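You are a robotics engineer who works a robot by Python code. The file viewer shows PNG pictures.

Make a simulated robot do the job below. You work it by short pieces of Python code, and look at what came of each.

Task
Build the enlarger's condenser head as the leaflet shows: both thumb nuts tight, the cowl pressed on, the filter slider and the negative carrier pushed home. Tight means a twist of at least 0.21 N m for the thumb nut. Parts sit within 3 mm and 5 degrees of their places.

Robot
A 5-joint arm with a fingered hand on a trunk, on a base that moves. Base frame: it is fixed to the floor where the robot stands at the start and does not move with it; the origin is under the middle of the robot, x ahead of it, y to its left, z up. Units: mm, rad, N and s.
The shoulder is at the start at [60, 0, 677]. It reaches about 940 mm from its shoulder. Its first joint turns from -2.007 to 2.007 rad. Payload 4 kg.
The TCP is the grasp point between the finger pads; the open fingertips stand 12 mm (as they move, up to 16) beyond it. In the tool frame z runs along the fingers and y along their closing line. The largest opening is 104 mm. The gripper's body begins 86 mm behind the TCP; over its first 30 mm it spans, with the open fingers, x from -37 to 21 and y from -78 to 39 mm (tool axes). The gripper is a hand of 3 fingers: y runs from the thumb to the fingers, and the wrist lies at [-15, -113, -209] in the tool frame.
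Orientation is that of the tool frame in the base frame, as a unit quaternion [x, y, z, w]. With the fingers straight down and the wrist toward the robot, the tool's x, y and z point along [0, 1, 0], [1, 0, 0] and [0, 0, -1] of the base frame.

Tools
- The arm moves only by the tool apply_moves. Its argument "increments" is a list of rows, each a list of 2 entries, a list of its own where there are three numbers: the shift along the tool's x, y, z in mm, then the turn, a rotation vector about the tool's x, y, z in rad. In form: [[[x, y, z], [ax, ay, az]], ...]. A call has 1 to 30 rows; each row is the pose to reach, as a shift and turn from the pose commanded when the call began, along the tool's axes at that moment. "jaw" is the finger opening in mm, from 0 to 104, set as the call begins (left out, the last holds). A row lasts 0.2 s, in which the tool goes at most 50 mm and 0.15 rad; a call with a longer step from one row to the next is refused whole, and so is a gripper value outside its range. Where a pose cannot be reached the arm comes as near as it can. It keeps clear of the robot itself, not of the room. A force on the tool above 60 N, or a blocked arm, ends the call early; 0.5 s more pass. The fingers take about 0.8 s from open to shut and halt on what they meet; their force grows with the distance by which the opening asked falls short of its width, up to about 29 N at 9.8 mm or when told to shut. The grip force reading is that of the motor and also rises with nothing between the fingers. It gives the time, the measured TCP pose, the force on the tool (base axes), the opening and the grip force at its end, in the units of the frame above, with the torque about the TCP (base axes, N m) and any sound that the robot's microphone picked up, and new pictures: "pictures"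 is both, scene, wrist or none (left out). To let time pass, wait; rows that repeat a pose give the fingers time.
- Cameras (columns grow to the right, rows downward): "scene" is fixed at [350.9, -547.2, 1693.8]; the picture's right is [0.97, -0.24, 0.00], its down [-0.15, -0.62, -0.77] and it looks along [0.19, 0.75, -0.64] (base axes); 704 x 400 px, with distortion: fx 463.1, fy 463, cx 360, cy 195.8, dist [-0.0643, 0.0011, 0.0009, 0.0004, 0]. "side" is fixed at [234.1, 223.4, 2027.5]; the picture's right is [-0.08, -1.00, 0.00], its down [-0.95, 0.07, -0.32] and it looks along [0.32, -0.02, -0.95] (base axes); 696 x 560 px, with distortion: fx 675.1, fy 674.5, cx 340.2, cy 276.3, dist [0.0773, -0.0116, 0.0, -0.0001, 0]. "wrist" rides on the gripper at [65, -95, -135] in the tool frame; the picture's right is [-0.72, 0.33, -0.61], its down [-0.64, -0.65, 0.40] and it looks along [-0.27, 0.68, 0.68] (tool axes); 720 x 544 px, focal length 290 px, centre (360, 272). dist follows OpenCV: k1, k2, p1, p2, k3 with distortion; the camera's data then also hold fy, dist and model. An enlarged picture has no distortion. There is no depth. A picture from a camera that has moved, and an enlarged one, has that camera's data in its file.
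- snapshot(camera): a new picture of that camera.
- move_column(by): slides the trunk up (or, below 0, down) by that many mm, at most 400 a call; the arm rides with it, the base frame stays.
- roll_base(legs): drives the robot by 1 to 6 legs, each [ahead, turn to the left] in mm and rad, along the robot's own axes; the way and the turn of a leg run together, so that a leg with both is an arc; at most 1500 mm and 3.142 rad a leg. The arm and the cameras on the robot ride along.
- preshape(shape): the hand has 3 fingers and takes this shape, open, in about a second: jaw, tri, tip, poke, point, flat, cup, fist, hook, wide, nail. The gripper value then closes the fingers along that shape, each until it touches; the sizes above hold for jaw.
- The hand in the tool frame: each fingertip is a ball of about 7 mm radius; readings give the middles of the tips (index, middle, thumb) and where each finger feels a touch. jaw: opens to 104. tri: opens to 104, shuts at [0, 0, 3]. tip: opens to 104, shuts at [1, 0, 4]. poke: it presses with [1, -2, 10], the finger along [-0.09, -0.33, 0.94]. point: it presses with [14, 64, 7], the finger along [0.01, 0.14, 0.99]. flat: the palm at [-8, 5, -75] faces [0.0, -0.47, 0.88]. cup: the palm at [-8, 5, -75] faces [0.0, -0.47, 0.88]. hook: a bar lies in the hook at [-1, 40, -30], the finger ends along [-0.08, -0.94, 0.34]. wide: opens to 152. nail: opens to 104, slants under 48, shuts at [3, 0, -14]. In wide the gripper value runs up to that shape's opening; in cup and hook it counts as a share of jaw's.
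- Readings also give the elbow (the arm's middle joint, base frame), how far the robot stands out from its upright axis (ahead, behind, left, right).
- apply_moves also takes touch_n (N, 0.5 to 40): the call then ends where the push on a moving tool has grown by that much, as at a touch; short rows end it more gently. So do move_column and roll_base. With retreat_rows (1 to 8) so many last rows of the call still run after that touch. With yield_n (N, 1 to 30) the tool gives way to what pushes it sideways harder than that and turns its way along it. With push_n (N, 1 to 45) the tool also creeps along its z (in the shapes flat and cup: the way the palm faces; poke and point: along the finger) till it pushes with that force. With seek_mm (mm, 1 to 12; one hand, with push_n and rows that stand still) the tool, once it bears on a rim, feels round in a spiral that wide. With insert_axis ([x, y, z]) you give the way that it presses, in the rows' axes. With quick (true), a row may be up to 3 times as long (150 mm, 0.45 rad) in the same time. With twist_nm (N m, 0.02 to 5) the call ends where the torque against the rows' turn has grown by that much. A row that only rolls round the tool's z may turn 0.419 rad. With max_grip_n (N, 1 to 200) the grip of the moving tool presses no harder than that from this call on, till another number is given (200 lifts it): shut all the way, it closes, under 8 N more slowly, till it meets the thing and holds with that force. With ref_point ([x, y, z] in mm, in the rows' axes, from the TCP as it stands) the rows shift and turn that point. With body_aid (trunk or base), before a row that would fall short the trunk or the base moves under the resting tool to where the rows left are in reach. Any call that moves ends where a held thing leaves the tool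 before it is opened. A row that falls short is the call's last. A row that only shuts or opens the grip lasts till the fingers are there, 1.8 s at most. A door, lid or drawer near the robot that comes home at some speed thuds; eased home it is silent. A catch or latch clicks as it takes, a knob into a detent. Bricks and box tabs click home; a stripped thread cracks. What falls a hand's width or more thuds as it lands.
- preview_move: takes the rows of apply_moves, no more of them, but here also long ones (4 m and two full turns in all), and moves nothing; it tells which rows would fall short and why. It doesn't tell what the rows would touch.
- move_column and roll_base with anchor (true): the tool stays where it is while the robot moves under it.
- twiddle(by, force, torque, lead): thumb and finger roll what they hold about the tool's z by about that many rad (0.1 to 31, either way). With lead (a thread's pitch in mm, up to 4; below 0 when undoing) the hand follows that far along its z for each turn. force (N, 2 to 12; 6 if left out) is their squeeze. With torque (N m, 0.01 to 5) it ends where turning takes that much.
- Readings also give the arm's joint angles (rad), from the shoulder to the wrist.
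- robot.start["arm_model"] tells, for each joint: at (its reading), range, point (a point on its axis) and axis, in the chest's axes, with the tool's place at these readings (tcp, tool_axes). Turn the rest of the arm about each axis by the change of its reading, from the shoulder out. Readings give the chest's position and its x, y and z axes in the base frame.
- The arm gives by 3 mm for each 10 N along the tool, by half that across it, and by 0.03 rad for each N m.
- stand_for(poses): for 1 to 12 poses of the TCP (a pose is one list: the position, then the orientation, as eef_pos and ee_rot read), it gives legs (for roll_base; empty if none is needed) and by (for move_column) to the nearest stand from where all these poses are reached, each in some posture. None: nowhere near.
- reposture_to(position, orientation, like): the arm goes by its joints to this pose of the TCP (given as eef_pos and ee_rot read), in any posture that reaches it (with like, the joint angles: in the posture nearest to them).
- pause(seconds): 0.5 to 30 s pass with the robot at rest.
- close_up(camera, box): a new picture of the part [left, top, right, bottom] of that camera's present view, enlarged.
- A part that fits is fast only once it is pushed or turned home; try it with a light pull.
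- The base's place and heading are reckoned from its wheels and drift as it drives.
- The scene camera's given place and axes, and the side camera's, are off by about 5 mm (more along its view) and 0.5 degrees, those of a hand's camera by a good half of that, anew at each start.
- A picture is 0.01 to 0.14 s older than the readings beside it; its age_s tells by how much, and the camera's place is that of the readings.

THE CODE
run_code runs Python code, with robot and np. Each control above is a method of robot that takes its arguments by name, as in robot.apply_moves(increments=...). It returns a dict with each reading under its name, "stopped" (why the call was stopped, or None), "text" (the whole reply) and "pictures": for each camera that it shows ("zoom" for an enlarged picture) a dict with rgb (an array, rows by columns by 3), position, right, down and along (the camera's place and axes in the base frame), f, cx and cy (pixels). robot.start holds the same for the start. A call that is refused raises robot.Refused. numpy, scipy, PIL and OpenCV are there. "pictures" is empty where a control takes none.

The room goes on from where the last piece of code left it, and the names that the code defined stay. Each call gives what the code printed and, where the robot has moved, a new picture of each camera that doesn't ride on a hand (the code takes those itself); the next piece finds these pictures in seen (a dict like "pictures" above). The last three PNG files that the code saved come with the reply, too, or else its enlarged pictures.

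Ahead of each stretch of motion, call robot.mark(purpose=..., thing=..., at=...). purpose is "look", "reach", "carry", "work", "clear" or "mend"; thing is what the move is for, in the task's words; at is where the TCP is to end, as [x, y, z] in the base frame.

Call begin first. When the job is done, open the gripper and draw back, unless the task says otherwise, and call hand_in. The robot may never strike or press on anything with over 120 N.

Request:
begin()

```text
The code runs in /workdir/runs/start0.
time_s: 0.0
eef_pos: [138.0, 273.2, 1204.5]
ee_rot: [0.178, 0.952, 0.247, 0.022]
ft_force: [-0.6, 0.8, -0.3]
torque: [0.01, -0.02, -0.02]
gripper_width: 103.5
grip_force: 0.0
shape: jaw
fingertips: [[5.5, 57.8, 3.4], [-11.0, 59.4, 4.5], [-0.1, -58.6, 1.4]]
joint angles: [-1.232, -0.311, 0.0, 0.853, 0.0, 1.454, 0.049]
elbow: [37.9, -62.8, 1009.4]
trunk travel left (down, up): [-190.0, 800.0]
robot x, y, heading: [1.8, 0.0, -0.001]
stands out: [286.0, 286.0, 336.0, 326.0]
chest position: [-1.5, -0.4, 677.0]
chest axes: [[1.0, 0.0, 0.0], [0.0, 1.0, -0.0001], [0.0, 0.0001, 1.0]]
at 0 s; pictures: scene, side
```

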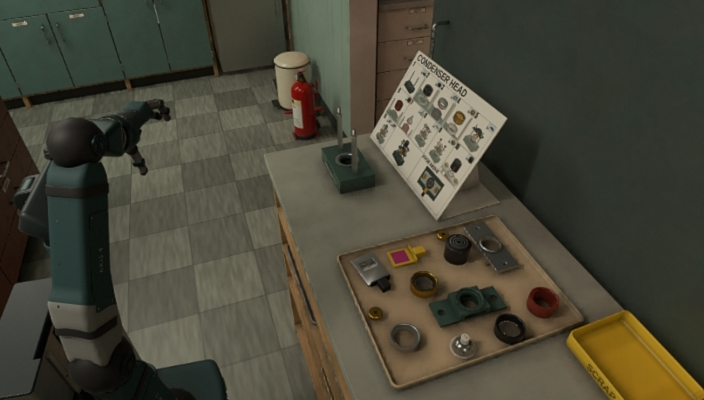

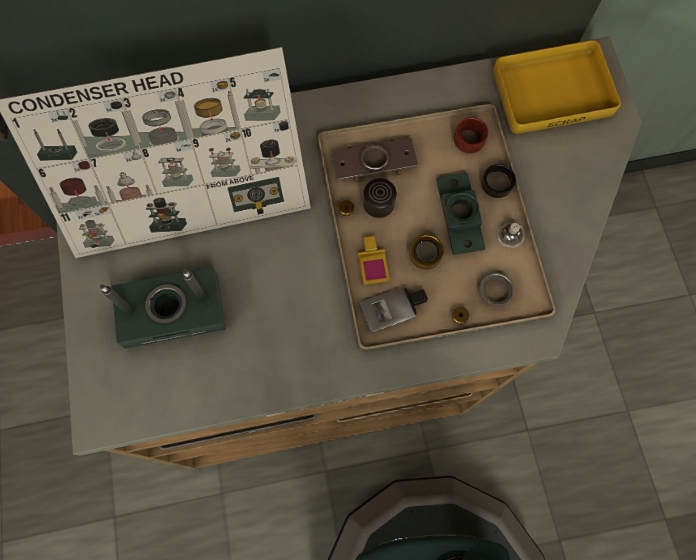

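```python
from PIL import Image
import json
print({k:v for k,v in robot.start.items() if k not in ('pictures',)})
def save(p,name):
    Image.fromarray(np.asarray(p['rgb']).astype(np.uint8)).save(name)
def zoom(cam,box,name):
    r=robot.close_up(camera=cam,box=box)
    p=r['pictures']['zoom']; save(p,name); return p
p=zoom('side',[0,40,320,270],'z1.png')
print({k:v for k,v in p.items() if k!='rgb'}, p['rgb'].shape)
for c,q in robot.start['pictures'].items(): print(c,{k:v for k,v in q.items() if k!='rgb'})
```

```text
{'stopped': None, 'text': 'time_s: 0.0\neef_pos: [138.0, 273.2, 1204.5]\nee_rot: [0.178, 0.952, 0.247, 0.022]\nft_force: [-0.6, 0.8, -0.3]\ntorque: [0.01, -0.02, -0.02]\ngripper_width: 103.5\ngrip_force: 0.0\nshape: jaw\nfingertips: [[5.5, 57.8, 3.4], [-11.0, 59.4, 4.5], [-0.1, -58.6, 1.4]]\njoint angles: [-1.232, -0.311, 0.0, 0.853, 0.0, 1.454, 0.049]\nelbow: [37.9, -62.8, 1009.4]\ntrunk travel left (down, up): [-190.0, 800.0]\nrobot x, y, heading: [1.8, 0.0, -0.001]\nstands out: [286.0, 286.0, 336.0, 326.0]\nchest position: [-1.5, -0.4, 677.0]\nchest axes: [[1.0, 0.0, 0.0], [0.0, 1.0, -0.0001], [0.0, 0.0001, 1.0]]', 'time_s': 0.0, 'eef_pos': [138.0, 273.2, 1204.5], 'ee_rot': [0.178, 0.952, 0.247, 0.022], 'ft_force': [-0.6, 0.8, -0.3], 'torque': [0.01, -0.02, -0.02], 'gripper_width': 103.5, 'grip_force': 0.0, 'shape': 'jaw', 'fingertips': [[5.5, 57.8, 3.4], [-11.0, 59.4, 4.5], [-0.1, -58.6, 1.4]], 'joint angles': [-1.232, -0.311, 0.0, 0.853, 0.0, 1.454, 0.049], 'elbow': [37.9, -62.8, 1009.4], 'trunk travel left (down, up)': [-190.0, 800.0], 'robot x, y, heading': [1.8, 0.0, -0.001], 'stands out': [286.0, 286.0, 336.0, 326.0], 'chest position': [-1.5, -0.4, 677.0], 'chest axes': [[1.0, 0.0, 0.0], [0.0, 1.0, -0.0001], [0.0, 0.0001, 1.0]], 'arm_model': {'at':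 [-1.2315, -0.30997, 0.0, 0.85416, 0.0, 1.45299, 0.04817], 'range': [[-1.95477, 1.95477], [-0.31416, 2.70526], [0.0, 0.0], [0.03491, 2.56563], [0.0, 0.0], [-2.00713, 2.00713], [-3.00197, 3.00197]], 'point': [[60.0, 0.0, -99.9], [60.0, -0.1, 0.1], [49.7, -29.4, 97.0], [37.4, -64.2, 334.7], [46.3, -38.9, 451.1], [87.9, 78.8, 657.4], [109.1, 138.9, 628.5]], 'axis': [[0.0, 0.0001, -1.0], [-0.943, 0.3328, 0.0], [0.0, 0.0, 0.0], [-0.943, 0.3328, 0.0], [0.0, 0.0, 0.0], [-0.943, 0.3328, 0.0], [0.303, 0.8586, -0.4135]], 'slides': [False, False, False, False, False, False, False], 'tcp': [138.6, 273.0, 528.7], 'tool_axes': [[-0.9353, 0.3512, 0.0439], [0.3284, 0.8149, 0.4775], [0.1319, 0.461, -0.8775]]}}
{'position': array([ 234.1,  223.4, 2027.5]), 'right': array([-0.0759, -0.9971,  0.    ]), 'down': array([-0.946,  0.072, -0.316]), 'along': array([ 0.3151, -0.024 , -0.9487]), 'f': 1496.2, 'cx': 740.3, 'cy': 547.4, 'age_s': 0.11} (562, 696, 3)
scene {'position': array([ 350.9, -547.2, 1693.8]), 'right': array([ 0.9706, -0.2409,  0.    ]), 'down': array([-0.154 , -0.6205, -0.7689]), 'along': array([ 0.1852,  0.7463, -0.6394]), 'f': 463.1, 'cx': 360.0, 'cy': 195.8, 'fy': 463.0, 'dist': array([-0.0643,  0.0011,  0.0009,  0.0004,  0.    ]), 'model': 'radial', 'age_s': 0.103}
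wrist {'position': array([  29.8,  156.6, 1280.4]), 'right': array([ 0.7001, -0.2696,  0.6613]), 'down': array([ 0.437 , -0.5706, -0.6953]), 'along': array([ 0.5648,  0.7757, -0.2817]), 'f': 290.1, 'cx': 360.0, 'cy': 272.0, 'age_s': 0.105}
side {'position': array([ 234.1,  223.4, 2027.5]), 'right': array([-0.0759, -0.9971,  0.    ]), 'down': array([-0.946,  0.072, -0.316]), 'along': array([ 0.3151, -0.024 , -0.9487]), 'f': 675.1, 'cx': 340.2, 'cy': 276.3, 'fy': 674.5, 'dist': array([ 0.0773, -0.0116,  0.    , -0.0001,  0.    ]), 'model': 'radial', 'age_s': 0.11}
at 0 s; pictures: z1.png
```

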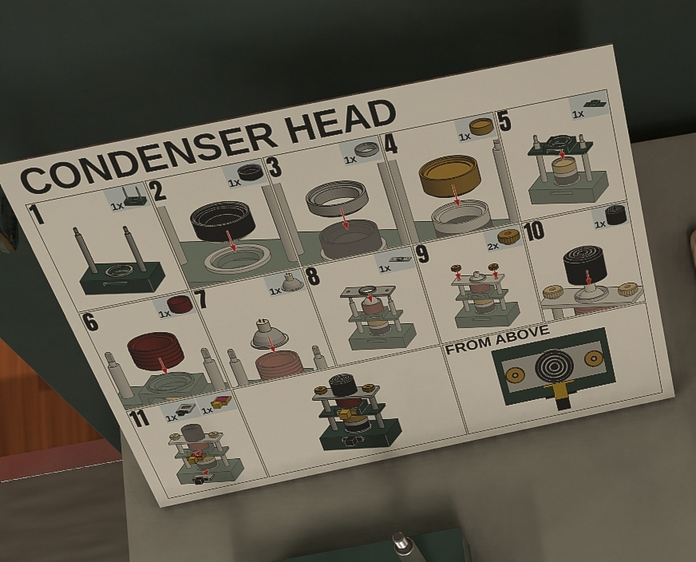

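```python
p=zoom('side',[5,95,125,195],'z1.png')
p=zoom('side',[100,75,220,175],'z2.png')
p=zoom('side',[185,60,305,160],'z3.png')
```

```text
at 0 s; pictures: z1.png, z2.png, z3.png
```

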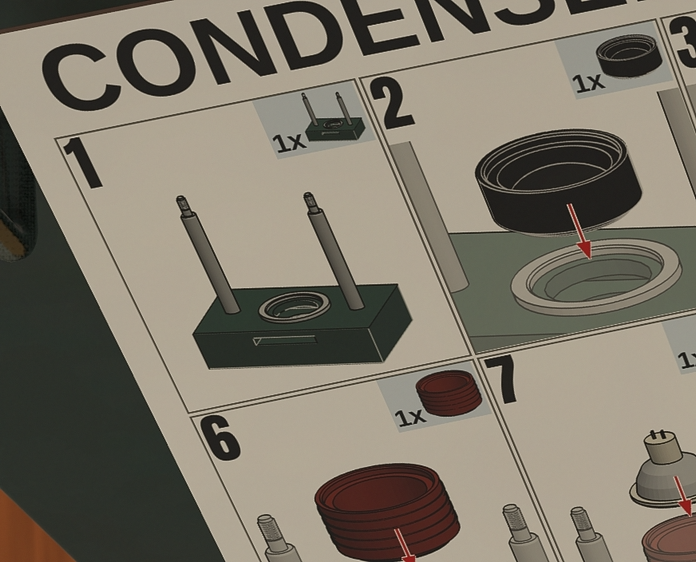

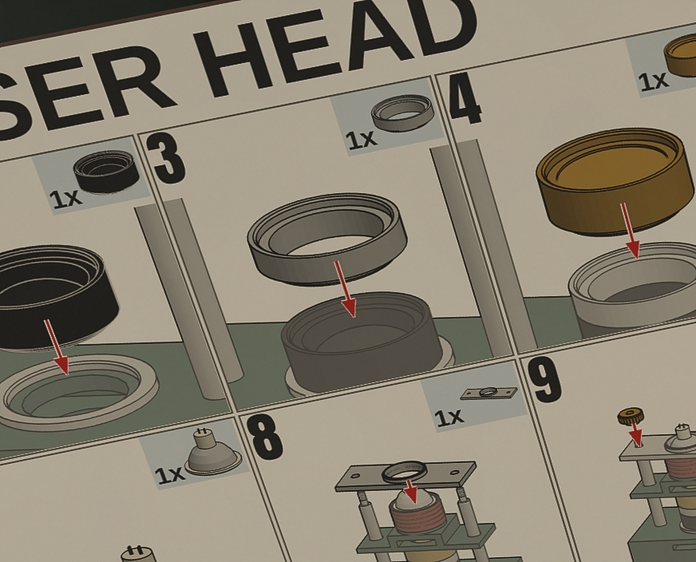

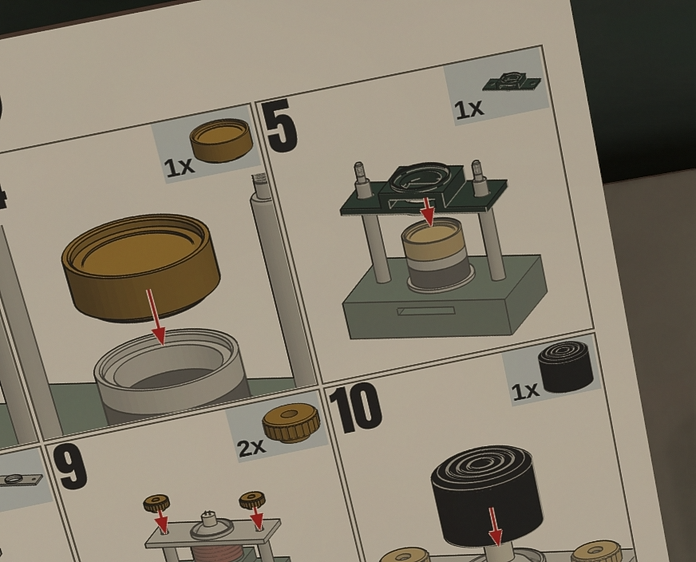

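```python
p=zoom('side',[40,160,160,260],'z1.png')
p=zoom('side',[115,140,235,240],'z2.png')
p=zoom('side',[195,125,315,225],'z3.png')
```

```text
at 0 s; pictures: z1.png, z2.png, z3.png
```

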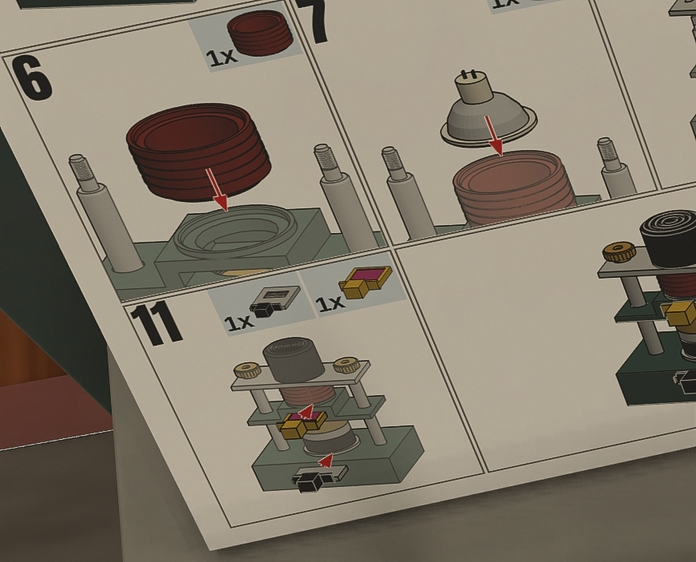

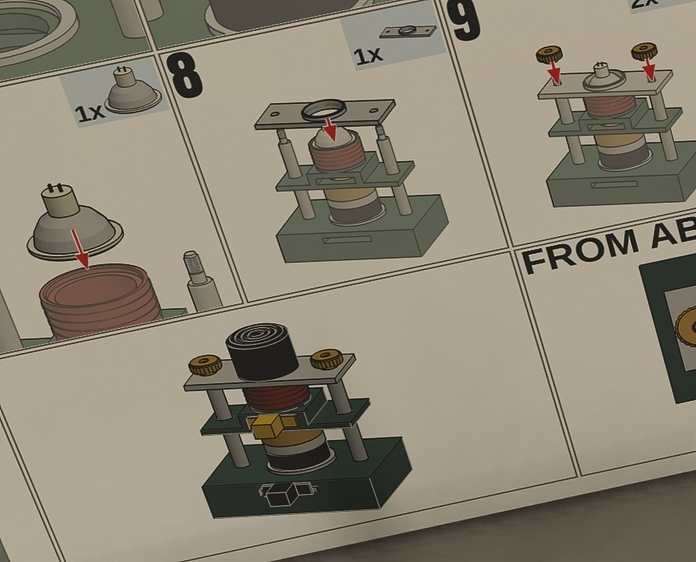

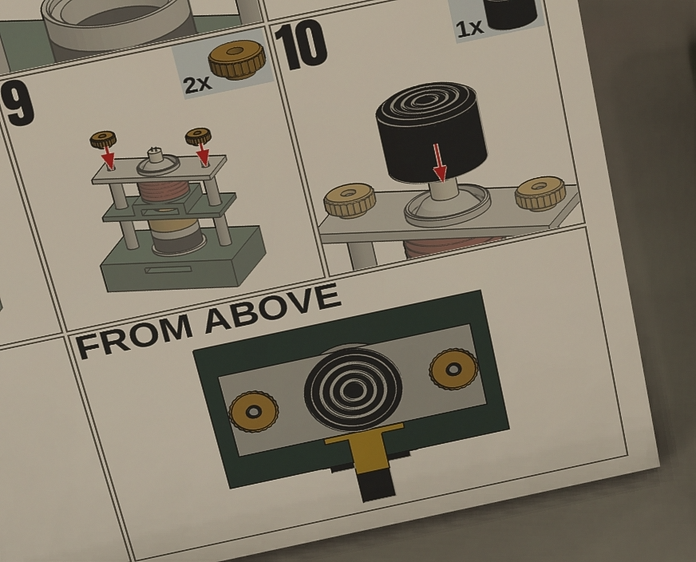

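```python
p=zoom('side',[310,90,570,360],'z1.png')
p=zoom('side',[90,245,240,365],'z2.png')
p=zoom('scene',[330,205,600,395],'z3.png')
```

```text
at 0 s; pictures: z1.png, z2.png, z3.png
```

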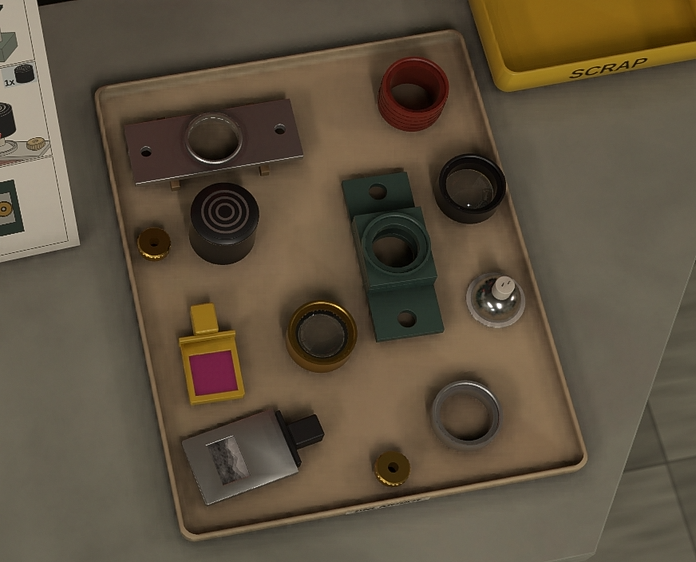

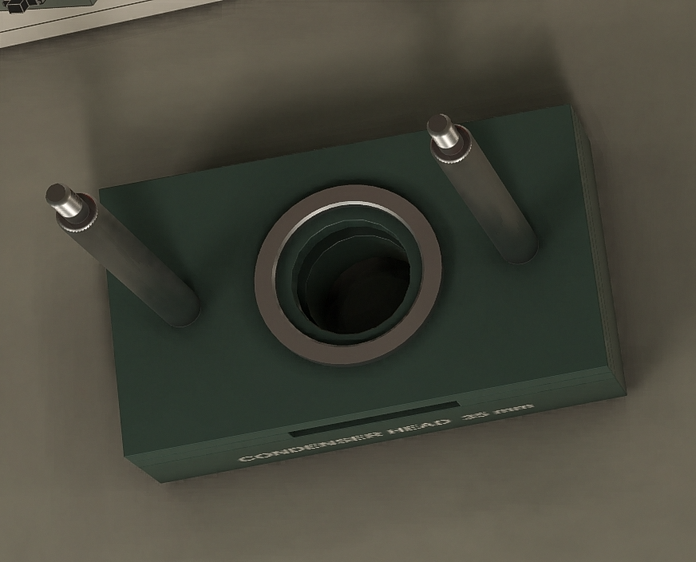

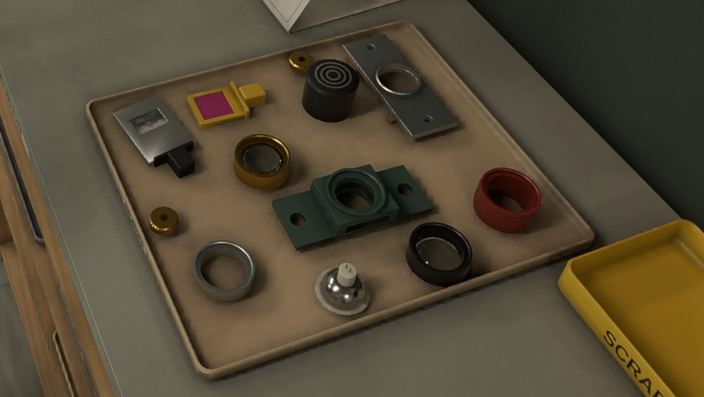

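```python
import cv2
from scipy.spatial.transform import Rotation as Rot
from scipy.optimize import least_squares
np.set_printoptions(precision=2,suppress=True,linewidth=160)
Z={}
def zm(key,cam,box,name=None):
    r=robot.close_up(camera=cam,box=box); p=r['pictures']['zoom']; Z[key]=p
    if name: save(p,name)
    return p
def ray(p,u,v):
    x=(u-p['cx'])/p['f']; y=(v-p['cy'])/p.get('fy',p['f'])
    if 'dist' in p and p['dist'] is not None:
        q=cv2.undistortPoints(np.array([[[x,y]]],float),np.eye(3),np.array(p['dist'],float))[0,0]; x,y=q
    d=np.array(p['along'])+x*np.array(p['right'])+y*np.array(p['down'])
    return np.array(p['position'],float),d/np.linalg.norm(d)
def proj(p,P):
    P=np.atleast_2d(P)-np.array(p['position'])
    x=P@p['right']/(P@p['along']); y=P@p['down']/(P@p['along'])
    if 'dist' in p and p['dist'] is not None:
        k1,k2,p1,p2,k3=p['dist']; r2=x*x+y*y; s=1+k1*r2+k2*r2**2+k3*r2**3
        x,y=x*s+2*p1*x*y+p2*(r2+2*x*x), y*s+p1*(r2+2*y*y)+2*p2*x*y
    return np.c_[p['cx']+p['f']*x,p['cy']+p.get('fy',p['f'])*y]
def tri(*obs):
    A=np.zeros((3,3));b=np.zeros(3);rs=[]
    for p,u,v in obs:
        o,d=ray(p,u,v);M=np.eye(3)-np.outer(d,d);A+=M;b+=M@o;rs.append((o,M))
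    X=np.linalg.solve(A,b)
    return X,[float(np.round(np.linalg.norm(M@(X-o)),1)) for o,M in rs]
def onz(p,u,v,z):
    o,d=ray(p,u,v); return o+d*(z-o[2])/d[2]
zm('base_sc','scene',[285,100,415,200],'z1.png')
zm('base_sd','side',[95,255,235,360],'z2.png')
zm('hand_sc','scene',[95,90,215,180],'z3.png')
for k in Z: print(k,Z[k]['f'],Z[k]['cx'],Z[k]['cy'],Z[k]['rgb'].shape)
```

```text
base_sc 1828.2 391.7 380.1 (397, 704, 3)
base_sd 3407.4 1225.2 123.9 (562, 696, 3)
hand_sc 1976.5 1244.4 464.8 (397, 704, 3)
at 0 s; pictures: z1.png, z2.png, z3.png
```

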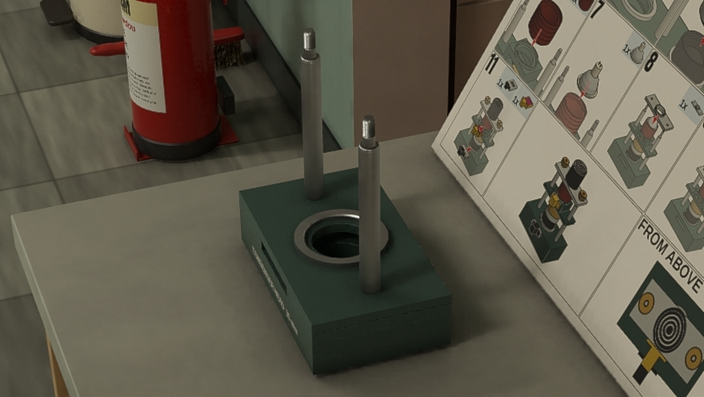

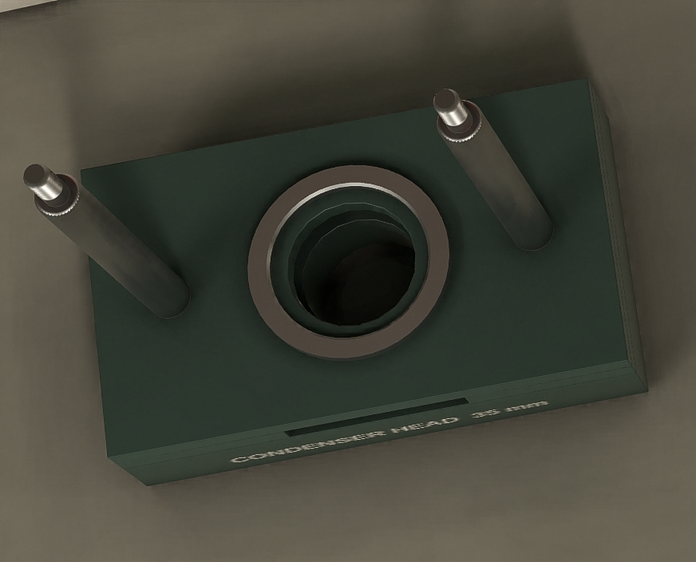

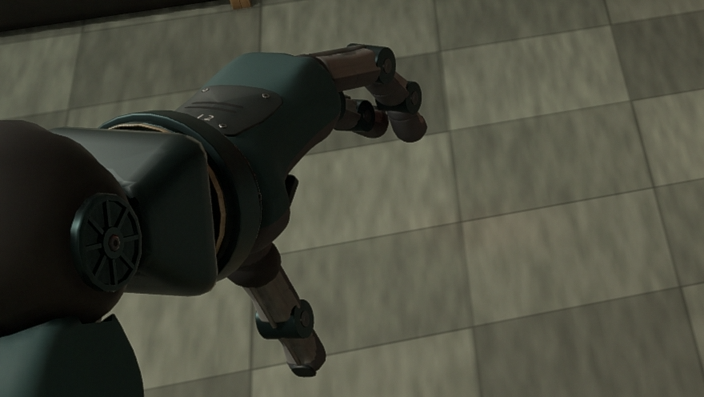

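```python
zm('t1_sd','side',[320,125,436,225],'z1.png')
zm('t2_sd','side',[420,105,536,205],'z2.png')
zm('t3_sd','side',[345,230,461,340],'z3.png')
```

```text
at 0 s; pictures: z1.png, z2.png, z3.png
```

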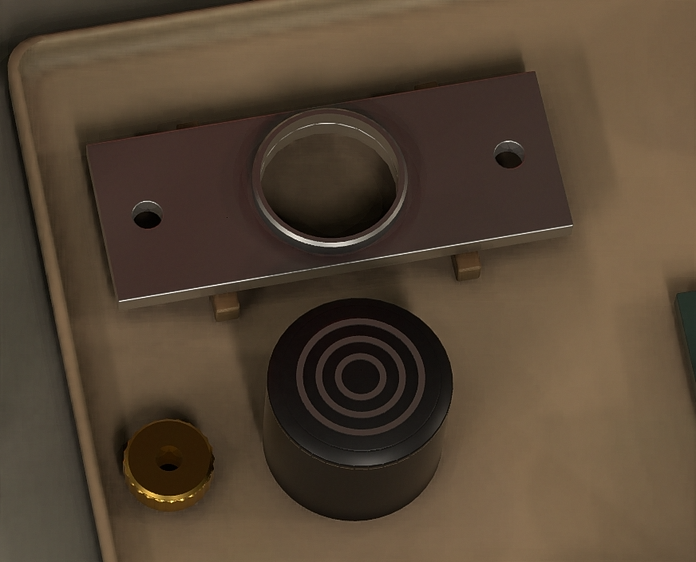

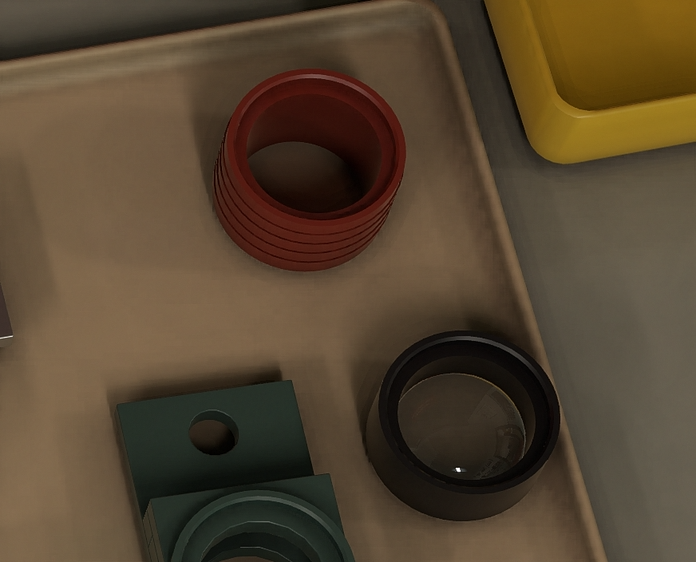

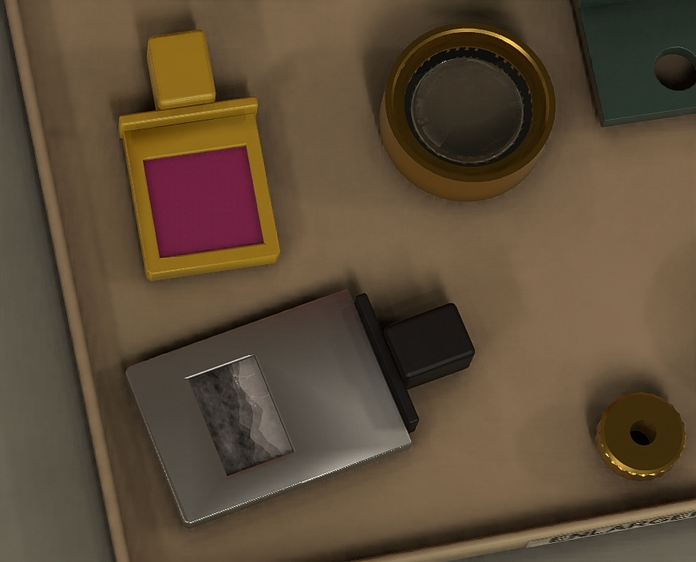

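```python
zm('t4_sd','side',[425,165,541,260],'z1.png')
zm('t5_sd','side',[430,245,546,340],'z2.png')
zm('t1_sc','scene',[420,212,537,280],'z3.png')
```

```text
at 0 s; pictures: z1.png, z2.png, z3.png
```

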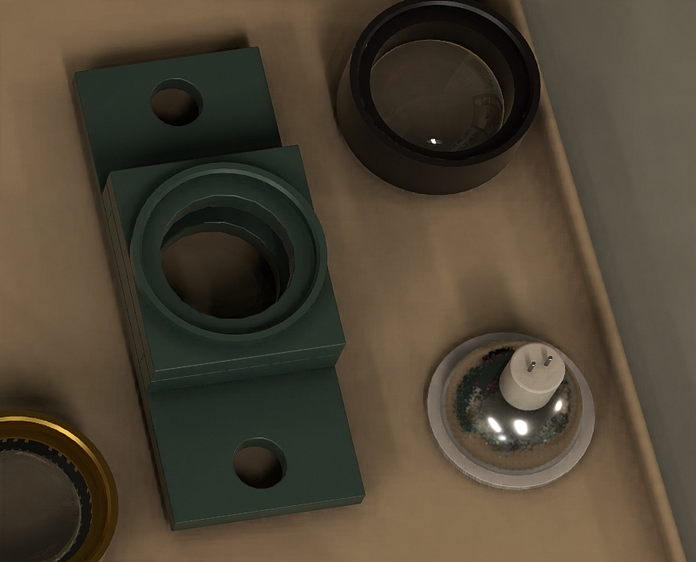

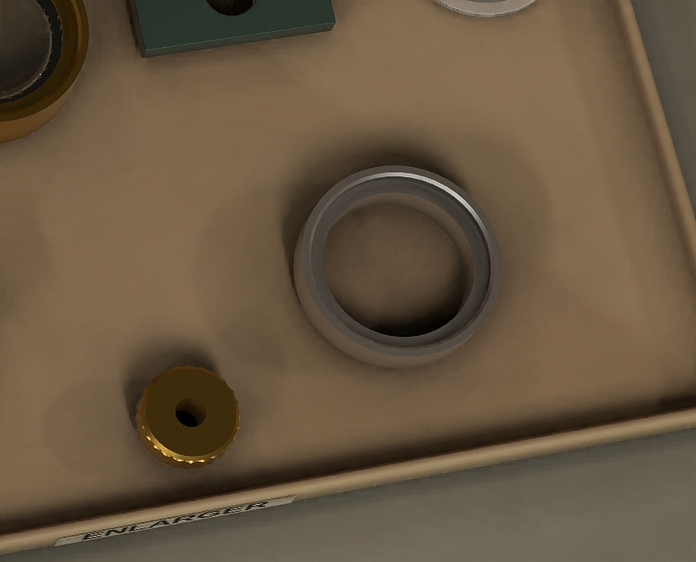

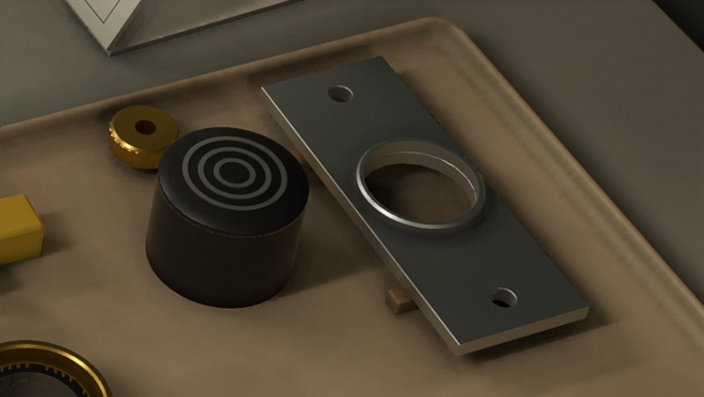

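```python
zm('t2_sc','scene',[340,235,457,302],'z1.png')
zm('t3_sc','scene',[360,298,487,368],'z2.png')
zm('t4_sc','scene',[425,275,565,352],'z3.png')
```

```text
at 0 s; pictures: z1.png, z2.png, z3.png
```

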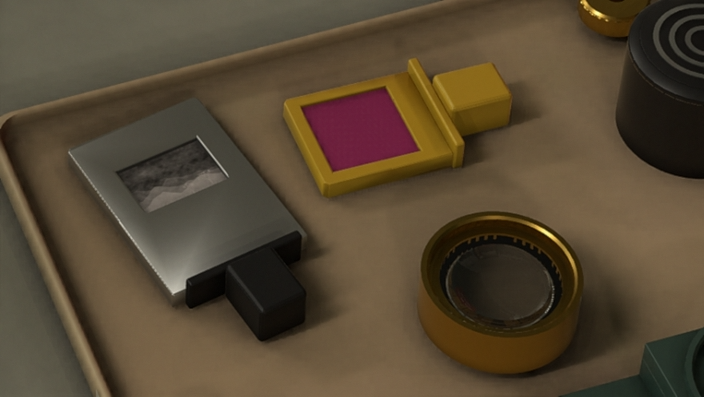

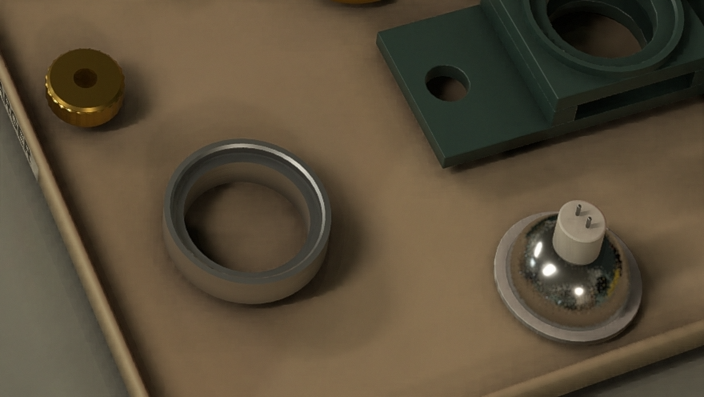

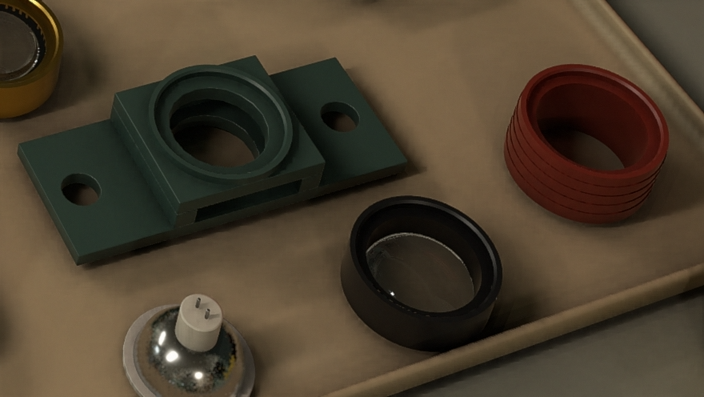

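```python
C={
'postL':(('base_sc',309,32),('base_sd',37,175)),
'postR':(('base_sc',369,119),('base_sd',446,100)),
'bFL':(('base_sc',239,191),('base_sd',107,456)),
'bFR':(('base_sc',312,324),('base_sd',628,359)),
'bBR':(('base_sc',452,294),('base_sd',587,79)),
'bFRb':(('base_sc',315,375),('base_sd',648,391)),
'seat':(('base_sc',341.5,235),('base_sd',348.5,258)),
'tFL':(('t1_sc',261,88),('t1_sd',118,301)),
'tBL':(('t1_sc',383,56),('t1_sd',86,145)),
'tBR':(('t1_sc',588,306),('t1_sd',535,71)),
'tFR':(('t1_sc',459,346),('t1_sd',572,225)),
'thL':(('t1_sc',341,94),('t1_sd',147,213)),
'thR':(('t1_sc',504,297),('t1_sd',509,153)),
'tcol':(('t1_sc',421,183),('t1_sd',330,177)),
'cowl':(('t1_sc',234,173),('t1_sd',360,377)),
'nut1':(('t1_sc',145,127),('t1_sd',168,457)),
'nut2':(('t3_sc',85,77),('t5_sd',190,411)),
'ghN':(('t4_sc',81,188),('t4_sd',260,462)),
'ghF':(('t4_sc',339,116),('t4_sd',177,101)),
'gNL':(('t4_sc',18,144),('t4_sd',172,522)),
'gNR':(('t4_sc',79,258),('t4_sd',364,495)),
'gFL':(('t4_sc',335,58),('t4_sd',75,72)),
'gFR':(('t4_sc',407,161),('t4_sd',258,47)),
'gbNL':(('t4_sc',114,94),('t4_sd',156,372)),
'gbNR':(('t4_sc',179,204),('t4_sd',345,344)),
'gbFL':(('t4_sc',256,55),('t4_sd',110,171)),
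'gbFR':(('t4_sc',325,162),('t4_sd',298,146)),
'gring':(('t4_sc',221,121),('t4_sd',229,248)),
'red':(('t4_sc',594,118),('t2_sd',314.5,145)),
'black':(('t4_sc',425.5,256),('t2_sd',469,411)),
'brass':(('t2_sc',501.5,273),('t3_sd',470,104)),
'spacer':(('t3_sc',247.5,211),('t5_sd',402,260)),
'lamptop':(('t3_sc',583,220),('t4_sd',538,368)),
'lamprim':(('t3_sc',568,276),('t4_sd',511,408)),
'fwin1':(('t2_sc',301,105),('t3_sd',160,257)),
'fwin2':(('t2_sc',386,85),('t3_sd',143,159)),
'fwin3':(('t2_sc',420,151),('t3_sd',246,146)),
'fwin4':(('t2_sc',333,172),('t3_sd',264,243)),
'fknob':(('t2_sc',471,86),('t3_sd',180,63)),
'c1':(('t2_sc',68,152),('t3_sd',187,522)),
'c2':(('t2_sc',194,98),('t3_sd',125,370)),
'c3':(('t2_sc',308,234),('t3_sd',347,289)),
'c4':(('t2_sc',172,294),('t3_sd',411,443)),
'cknob':(('t2_sc',265,280),('t3_sd',430,339)),
}
T={}
for k,obs in C.items():
    X,e=tri(*[(Z[a],u,v) for a,u,v in obs]);T[k]=X;print(k,X,e)
S0=robot.start['pictures']
for nm,(a,b) in {'tabFL':((264,153),(73,451))}.items():
    print(nm,tri((S0['scene'],*a),(S0['side'],*b)))
```

```text
postL [ 562.53  547.49 1076.67] [1.8, 1.8]
postR [ 576.42  427.89 1076.96] [1.7, 1.7]
bFL [510.41 567.37 942.06] [1.7, 1.7]
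bFR [529.34 397.4  943.66] [1.3, 1.3]
bBR [629.01 409.55 941.36] [1.8, 1.8]
bFRb [530.03 398.07 898.8 ] [1.6, 1.6]
seat [569.97 488.17 946.84] [1.4, 1.4]
tFL [792.68 186.42 913.03] [0.7, 0.7]
tBL [851.16 192.59 912.4 ] [1.3, 1.3]
tBR [866.17  42.53 912.85] [0.5, 0.5]
tFR [808.86  36.61 912.16] [0.3, 0.3]
thL [823.66 174.61 913.29] [0.8, 0.8]
thR [836.5   54.39 913.1 ] [0.6, 0.6]
tcol [829.63 114.3  918.27] [0.8, 0.8]
cowl [744.6  114.07 945.15] [0.6, 0.6]
nut1 [735.54 174.71 914.75] [0.5, 0.5]
nut2 [518.57  -3.75 917.04] [0.6, 0.6]
ghN [649.11 -34.2  911.26] [0.2, 0.2]
ghF [770.32 -25.17 909.71] [0.0, 0.0]
gNL [632.41  -5.82 909.73] [0.4, 0.4]
gNR [636.84 -64.24 908.98] [0.4, 0.4]
gFL [783.37   4.77 908.56] [0.2, 0.2]
gFR [787.56 -52.89 908.76] [0.2, 0.2]
gbNL [674.02  -3.58 927.39] [0.0, 0.0]
gbNR [678.82 -60.99 926.54] [0.2, 0.2]
gbFL [741.03   1.72 926.57] [0.4, 0.4]
gbFR [744.98 -56.17 926.14] [0.2, 0.2]
gring [710.56 -29.71 930.79] [0.2, 0.2]
red [860.37 -66.34 931.7 ] [0.4, 0.4]
black [ 765.34 -104.91  922.43] [0.1, 0.1]
brass [637.09  41.25 924.34] [0.4, 0.4]
spacer [559.2  -71.44 916.18] [0.6, 0.6]
lamptop [ 663.54 -114.33  935.49] [0.0, 0.0]
lamprim [ 663.79 -114.47  901.78] [0.6, 0.6]
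fwin1 [595.02 150.8  910.04] [0.5, 0.5]
fwin2 [630.97 153.48 909.54] [0.4, 0.4]
fwin3 [633.12 117.59 908.91] [0.3, 0.3]
fwin4 [597.23 114.9  909.53] [0.2, 0.2]
fknob [661.3  138.22 917.38] [0.5, 0.5]
c1 [501.59 149.93 908.95] [0.2, 0.2]
c2 [556.02 166.03 908.52] [0.1, 0.1]
c3 [579.05  88.27 908.79] [0.4, 0.4]
c4 [522.82  72.63 909.35] [0.2, 0.2]
cknob [555.55  63.52 918.57] [0.5, 0.5]
tabFL (array([347.34, 641.41, 903.22]), [0.1, 0.1])
at 0 s; pictures: none, as the robot has not moved
```

```python
sd=S0['side'];sc=S0['scene']
for nm,uv in {'FL':(73,451),'FR':(557,356),'R2':(640,125),'BR':(610,38),'L':(59,237),'back':(297,92),'trayFL':(362,349),'trayFR':(555,315),'trayBR':(494,104),'trayBL':(318,130),'leafBL':(75,257),'leafBR':(311,208)}.items(): print(nm,onz(sd,*uv,900))
print('leafTR',tri((sc,507,118),(sd,282,48)), 'leafTL',tri((sc,418,51),(sd,0,103)))
for nm,uv in {'cabL':(196,468),'cabR':(462,412),'robotfront':(430,477)}.items(): print(nm,onz(sd,*uv,0),onz(sd,*uv,100),onz(sd,*uv,200))
for nm,uv in {'ext':(305,138),'bin':(290,108),'cab1':(25,105),'cab2':(215,75),'wallc':(350,135),'leftcab':(48,280),'leftcab2':(38,175)}.items(): print(nm,onz(sc,*uv,0))
# top-down maps
def topdown(p,z,x0,x1,y0,y1,s):
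    xs=np.arange(x1,x0,-s);ys=np.arange(y1,y0,-s)
    X,Y=np.meshgrid(xs,ys,indexing='ij');P=np.c_[X.ravel(),Y.ravel(),np.full(X.size,z)]
    uv=proj(p,P).astype(np.float32)
    ok=((P-p['position'])@p['along']>0)
    d=(P-p['position']); ok&=(d@p['along'])/np.linalg.norm(d,axis=1)>0.6
    uv[~ok]=-10
    return cv2.remap(np.asarray(p['rgb']).astype(np.uint8),uv[:,0].reshape(X.shape),uv[:,1].reshape(X.shape),cv2.INTER_LINEAR)
im=topdown(sc,0,-1200,1800,-1000,3000,4)
im=np.clip(im*1.6,0,255).astype(np.uint8)
for x in range(-1000,1801,500):
    cv2.line(im,(0,int((1800-x)/4)),(999,int((1800-x)/4)),(255,255,0),1);cv2.putText(im,'x%d'%x,(2,int((1800-x)/4)-2),0,0.4,(255,255,0))
for y in range(-500,3000,500):
    cv2.line(im,(int((3000-y)/4),0),(int((3000-y)/4),749),(255,255,0),1);cv2.putText(im,'y%d'%y,(int((3000-y)/4)+2,12),0,0.4,(255,255,0))
Image.fromarray(im).save('z1.png')
p=zm('fl_sd','side',[0,280,696,560]);Image.fromarray(np.clip(p['rgb']*1.8,0,255).astype(np.uint8)).save('z2.png')
save(S0['wrist'],'z3.png')
```

```text
FL [347.55 642.59 900.  ]
FR [ 440.12 -157.53  900.  ]
R2 [ 863.21 -385.82  900.  ]
BR [1057.59 -367.12  900.  ]
L [719.64 686.03 900.  ]
back [987.9  249.35 900.  ]
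trayFL [475.94 167.85 900.  ]
trayFR [ 510.85 -167.    900.  ]
trayBR [ 931.78 -123.73  900.  ]
trayBL [902.63 214.57 900.  ]
leafBL [679.62 656.73 900.  ]
leafBR [743.38 237.92 900.  ]
leafTR (array([ 893.7 ,  261.18, 1161.31]), [2.3, 2.3]) leafTL (array([ 824.7 ,  671.02, 1162.1 ]), [2.6, 2.6])
cabL [360.74 628.33   0.  ] [354.49 608.36 100.  ] [348.25 588.39 200.  ]
cabR [ 458.9  -154.31    0.  ] [ 447.81 -135.68  100.  ] [ 436.72 -117.05  200.  ]
robotfront [284.32 -38.01   0.  ] [281.85 -25.11 100.  ] [279.37 -12.22 200.  ]
ext [ 628.21 2111.58    0.  ]
bin [ 581.72 2549.12    0.  ]
cab1 [-1458.13  3160.52     0.  ]
cab2 [  33.84 3282.63    0.  ]
wallc [ 931.34 2074.38    0.  ]
leftcab [-773.95 1177.13    0.  ]
leftcab2 [-1070.55  2116.91     0.  ]
at 0 s; pictures: z1.png, z2.png, z3.png
```

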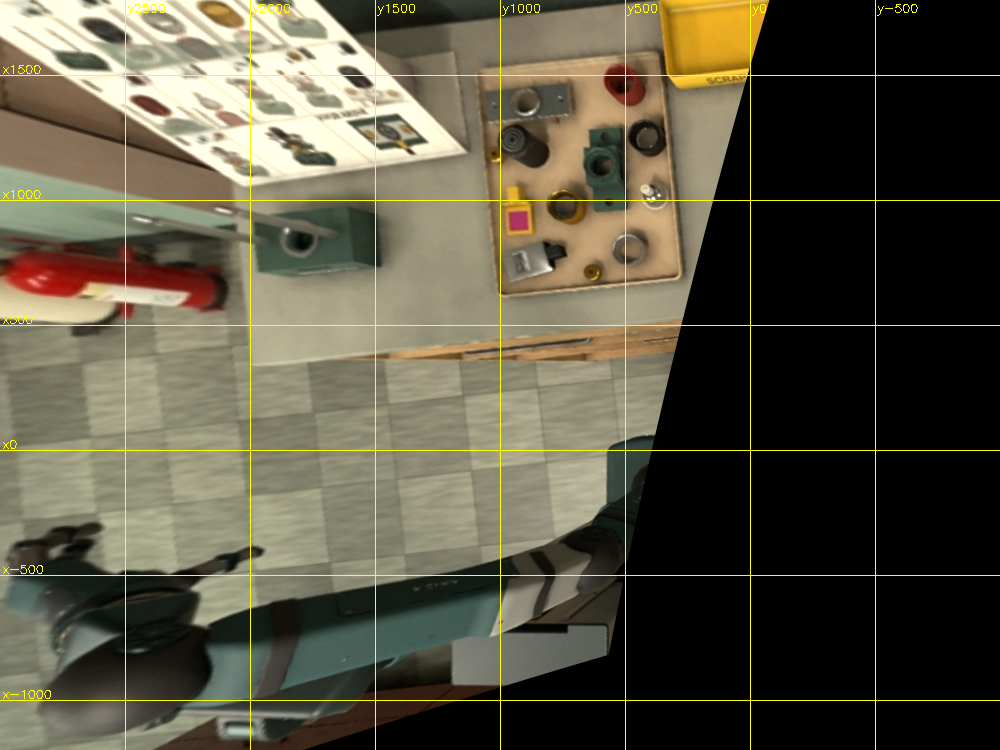

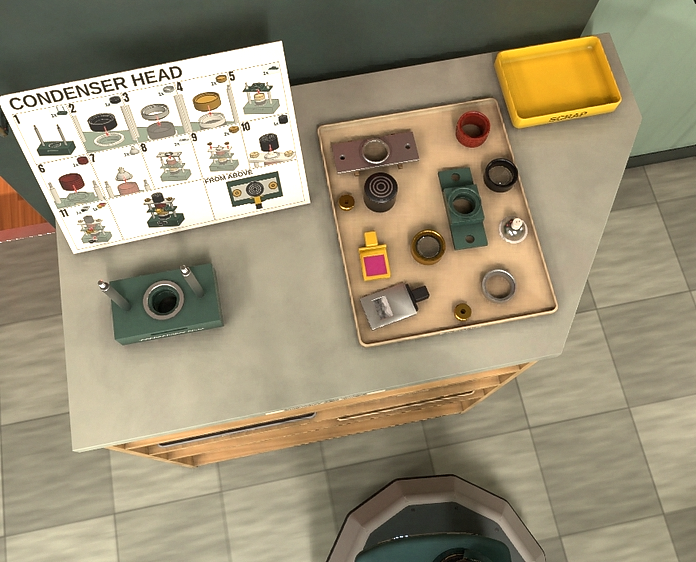

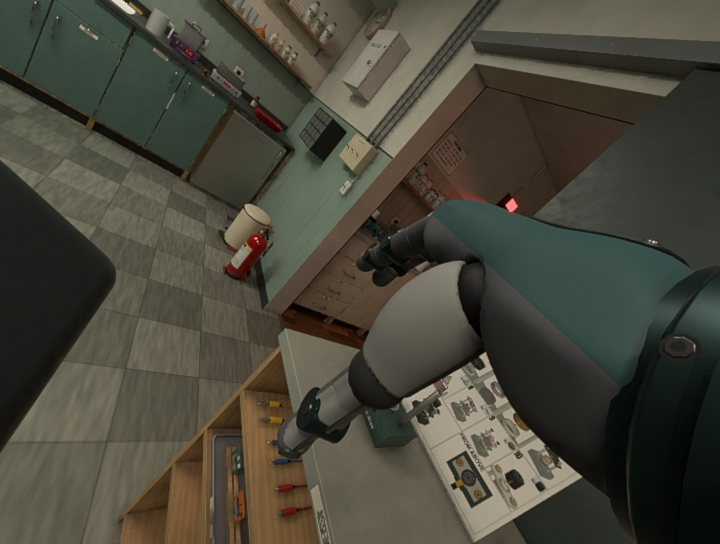

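```python
def bright(p,name,g=0.6):
    Image.fromarray((255*(np.asarray(p['rgb'])/255.)**g).astype(np.uint8)).save(name)
bright(zm('a','scene',[0,80,400,400]),'z1.png')
bright(zm('a','side',[300,400,600,560]),'z2.png')
bright(zm('a','side',[500,0,696,260]),'z3.png')
print(onz(sd,640,165,0),onz(sd,696,155,0),onz(sd,696,556,0),onz(sd,0,556,0),onz(sd,0,243,0))
for z in (0,100,200,300): print(z,onz(sd,330,556,z),onz(sd,546,556,z),onz(sd,430,477,z))
```

```text
[1218.15 -841.79    0.  ] [ 1238.54 -1027.44     0.  ] [  37.4  -728.29    0.  ] [ 179.71 1152.6     0.  ] [1099.74 1235.27    0.  ]
0 [100.29 261.66   0.  ] [  59.8  -328.11    0.  ] [284.32 -38.01   0.  ]
100 [106.89 259.77 100.  ] [  68.39 -300.9   100.  ] [281.85 -25.11 100.  ]
200 [113.49 257.89 200.  ] [  76.99 -273.7   200.  ] [279.37 -12.22 200.  ]
300 [120.09 256.   300.  ] [  85.59 -246.5   300.  ] [276.89   0.67 300.  ]
at 0 s; pictures: z1.png, z2.png, z3.png
```

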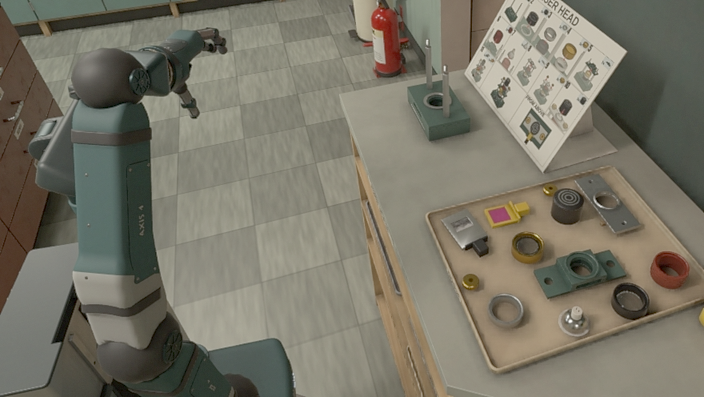

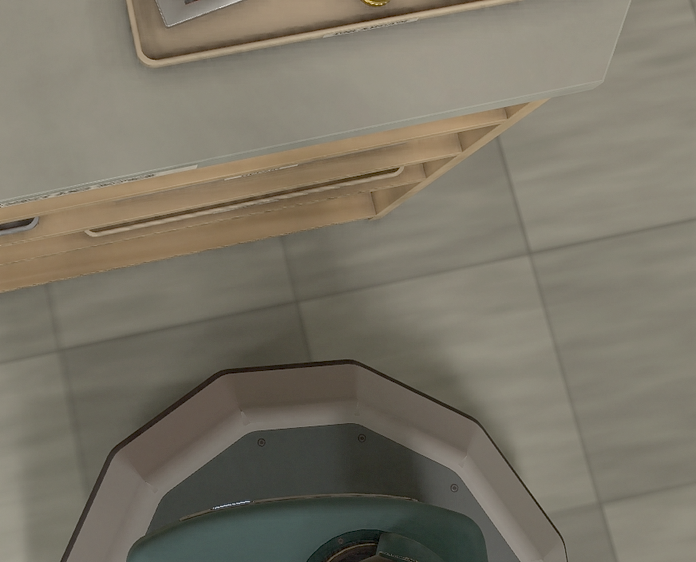

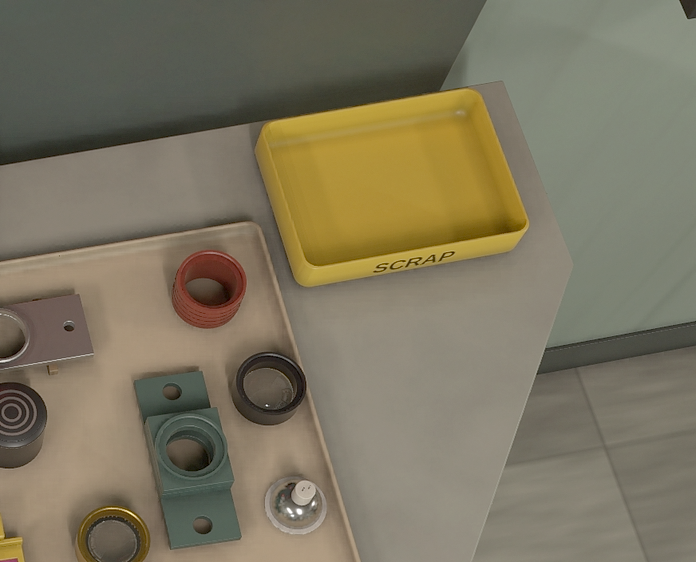

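```python
from scipy import ndimage as ndi
TH=np.radians(6.6)
def uv2xy(u,v): return np.array([u*np.cos(TH)-v*np.sin(TH),u*np.sin(TH)+v*np.cos(TH)])
def xy2uv(p): return np.array([p[0]*np.cos(TH)+p[1]*np.sin(TH),-p[0]*np.sin(TH)+p[1]*np.cos(TH)])
def circ(c,r,a0=0,a1=360,n=90):
    t=np.radians(np.linspace(a0,a1,n)); return np.c_[c[0]+r*np.cos(t),c[1]+r*np.sin(t),np.full(n,c[2])]
def show(p,name,curves=(),pts=(),g=0.7,scale=1,crop=None):
    im=(255*(np.asarray(p['rgb'])/255.)**g).astype(np.uint8)
    off=np.zeros(2)
    if crop is not None: im=im[crop[1]:crop[3],crop[0]:crop[2]]; off=np.array(crop[:2])
    if scale!=1: im=cv2.resize(im,None,fx=scale,fy=scale,interpolation=cv2.INTER_CUBIC)
    im=np.ascontiguousarray(im)
    cols=[(0,255,0),(255,0,255),(0,255,255),(255,255,0),(255,80,80),(120,160,255)]
    for i,P in enumerate(curves):
        q=(proj(p,P)-off+0.5)*scale-0.5
        for a in q:
            if np.all(np.abs(a)<1e4): cv2.circle(im,(int(round(a[0]*16)),int(round(a[1]*16))),12,cols[i%6],-1,cv2.LINE_AA,4)
    for P in pts:
        a=((proj(p,P)-off+0.5)*scale-0.5)[0]
        if np.all(np.abs(a)<1e4): cv2.drawMarker(im,(int(round(a[0])),int(round(a[1]))),(255,255,0),cv2.MARKER_CROSS,9,1)
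    if name: Image.fromarray(im).save(name)
    return im
def fit_px(p,px,z=None,r=None,c0=None):
    # circle through picked pixels; z known -> centre, r ; r known -> centre incl z
    if z is not None:
        P=np.array([onz(p,u,v,z) for u,v in px])
        f=lambda x:np.hypot(P[:,0]-x[0],P[:,1]-x[1])-(x[2] if r is None else r)
        s=least_squares(f,[*P[:,:2].mean(0),25]); return np.array([s.x[0],s.x[1],z]),(s.x[2] if r is None else r),np.abs(s.fun).max()
    def f(x):
        P=np.array([onz(p,u,v,x[2]) for u,v in px]); return np.hypot(P[:,0]-x[0],P[:,1]-x[1])-r
    s=least_squares(f,c0); return s.x,r,np.abs(s.fun).max()
for k,key,px in [('black','t2_sd',[(378,405),(560,417),(465,330),(472,493)]),('red','t2_sd',[(224,140),(406,150),(311,68),(318,222)]),('brass','t3_sd',[(385,102),(555,105),(468,24),(472,183)]),('spacer','t5_sd',[(301,257),(502,263),(398,165),(405,356)]),('lamprim','t4_sd',[(427,403),(596,413),(508,331),(514,485)]),('cowl','t1_sd',[(266,378),(453,384),(358,297),(362,467)]),('nut2','t5_sd',[(136,413),(241,413),(188,364),(190,462)]),('seat','base_sd',[(248,260),(450,256),(348,164),(348,356)]),('gring','t4_sd',[(131,246),(327,251),(227,160),(231,338)]),('tcol','t1_sd',[(253,178),(408,178),(329,108),(331,249)])]:
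    print(k,fit_px(Z[key],px,z=T[k][2]))
def up(k,dz): return T[k]+[0,0,dz]
a=show(Z['t4_sc'],None,[circ(T['black'],28),circ(up('black',-18),28,180,360),circ(T['red'],28),circ(up('red',-27),28,180,360),circ(T['gring'],28)],scale=1.4)
Image.fromarray(a).save('z1.png')
show(Z['t3_sc'],'z2.png',[circ(T['spacer'],28),circ(up('spacer',-12),28,180,360),circ(T['lamprim'],25),circ(T['lamptop'],8),circ(T['nut2'],14)],scale=1.4)
show(Z['t2_sc'],'z3.png',[circ(T['brass'],26),circ(up('brass',-20),26,180,360)],scale=1.4)
```

```text
black (array([ 765.31, -104.89,  922.43]), np.float64(29.070047694785924), np.float64(0.07253544396508005))
red (array([860.16, -66.44, 931.7 ]), np.float64(29.091521427250488), np.float64(0.5595159149987126))
brass (array([637.06,  41.24, 924.34]), np.float64(29.01992270189748), np.float64(0.00857702603870436))
spacer (array([559.92, -71.32, 916.18]), np.float64(29.172689408327507), np.float64(0.03157784343188652))
lamprim (array([ 664.6 , -114.71,  901.78]), np.float64(25.314190081465398), np.float64(0.19508120211049373))
cowl (array([742.44, 114.44, 945.15]), np.float64(29.178505342802378), np.float64(0.011982405130652296))
nut2 (array([518.65,  -3.24, 917.04]), np.float64(14.825095070960352), np.float64(0.2580947877295454))
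seat (array([568.11, 487.9 , 946.84]), np.float64(33.16825688539176), np.float64(0.11306913913004024))
gring (array([710.71, -29.72, 930.79]), np.float64(29.16482762068825), np.float64(0.1054135998468162))
tcol (array([828.31, 114.27, 918.27]), np.float64(25.50093750488325), np.float64(0.23813389296600818))
at 0 s; pictures: z1.png, z2.png, z3.png
```

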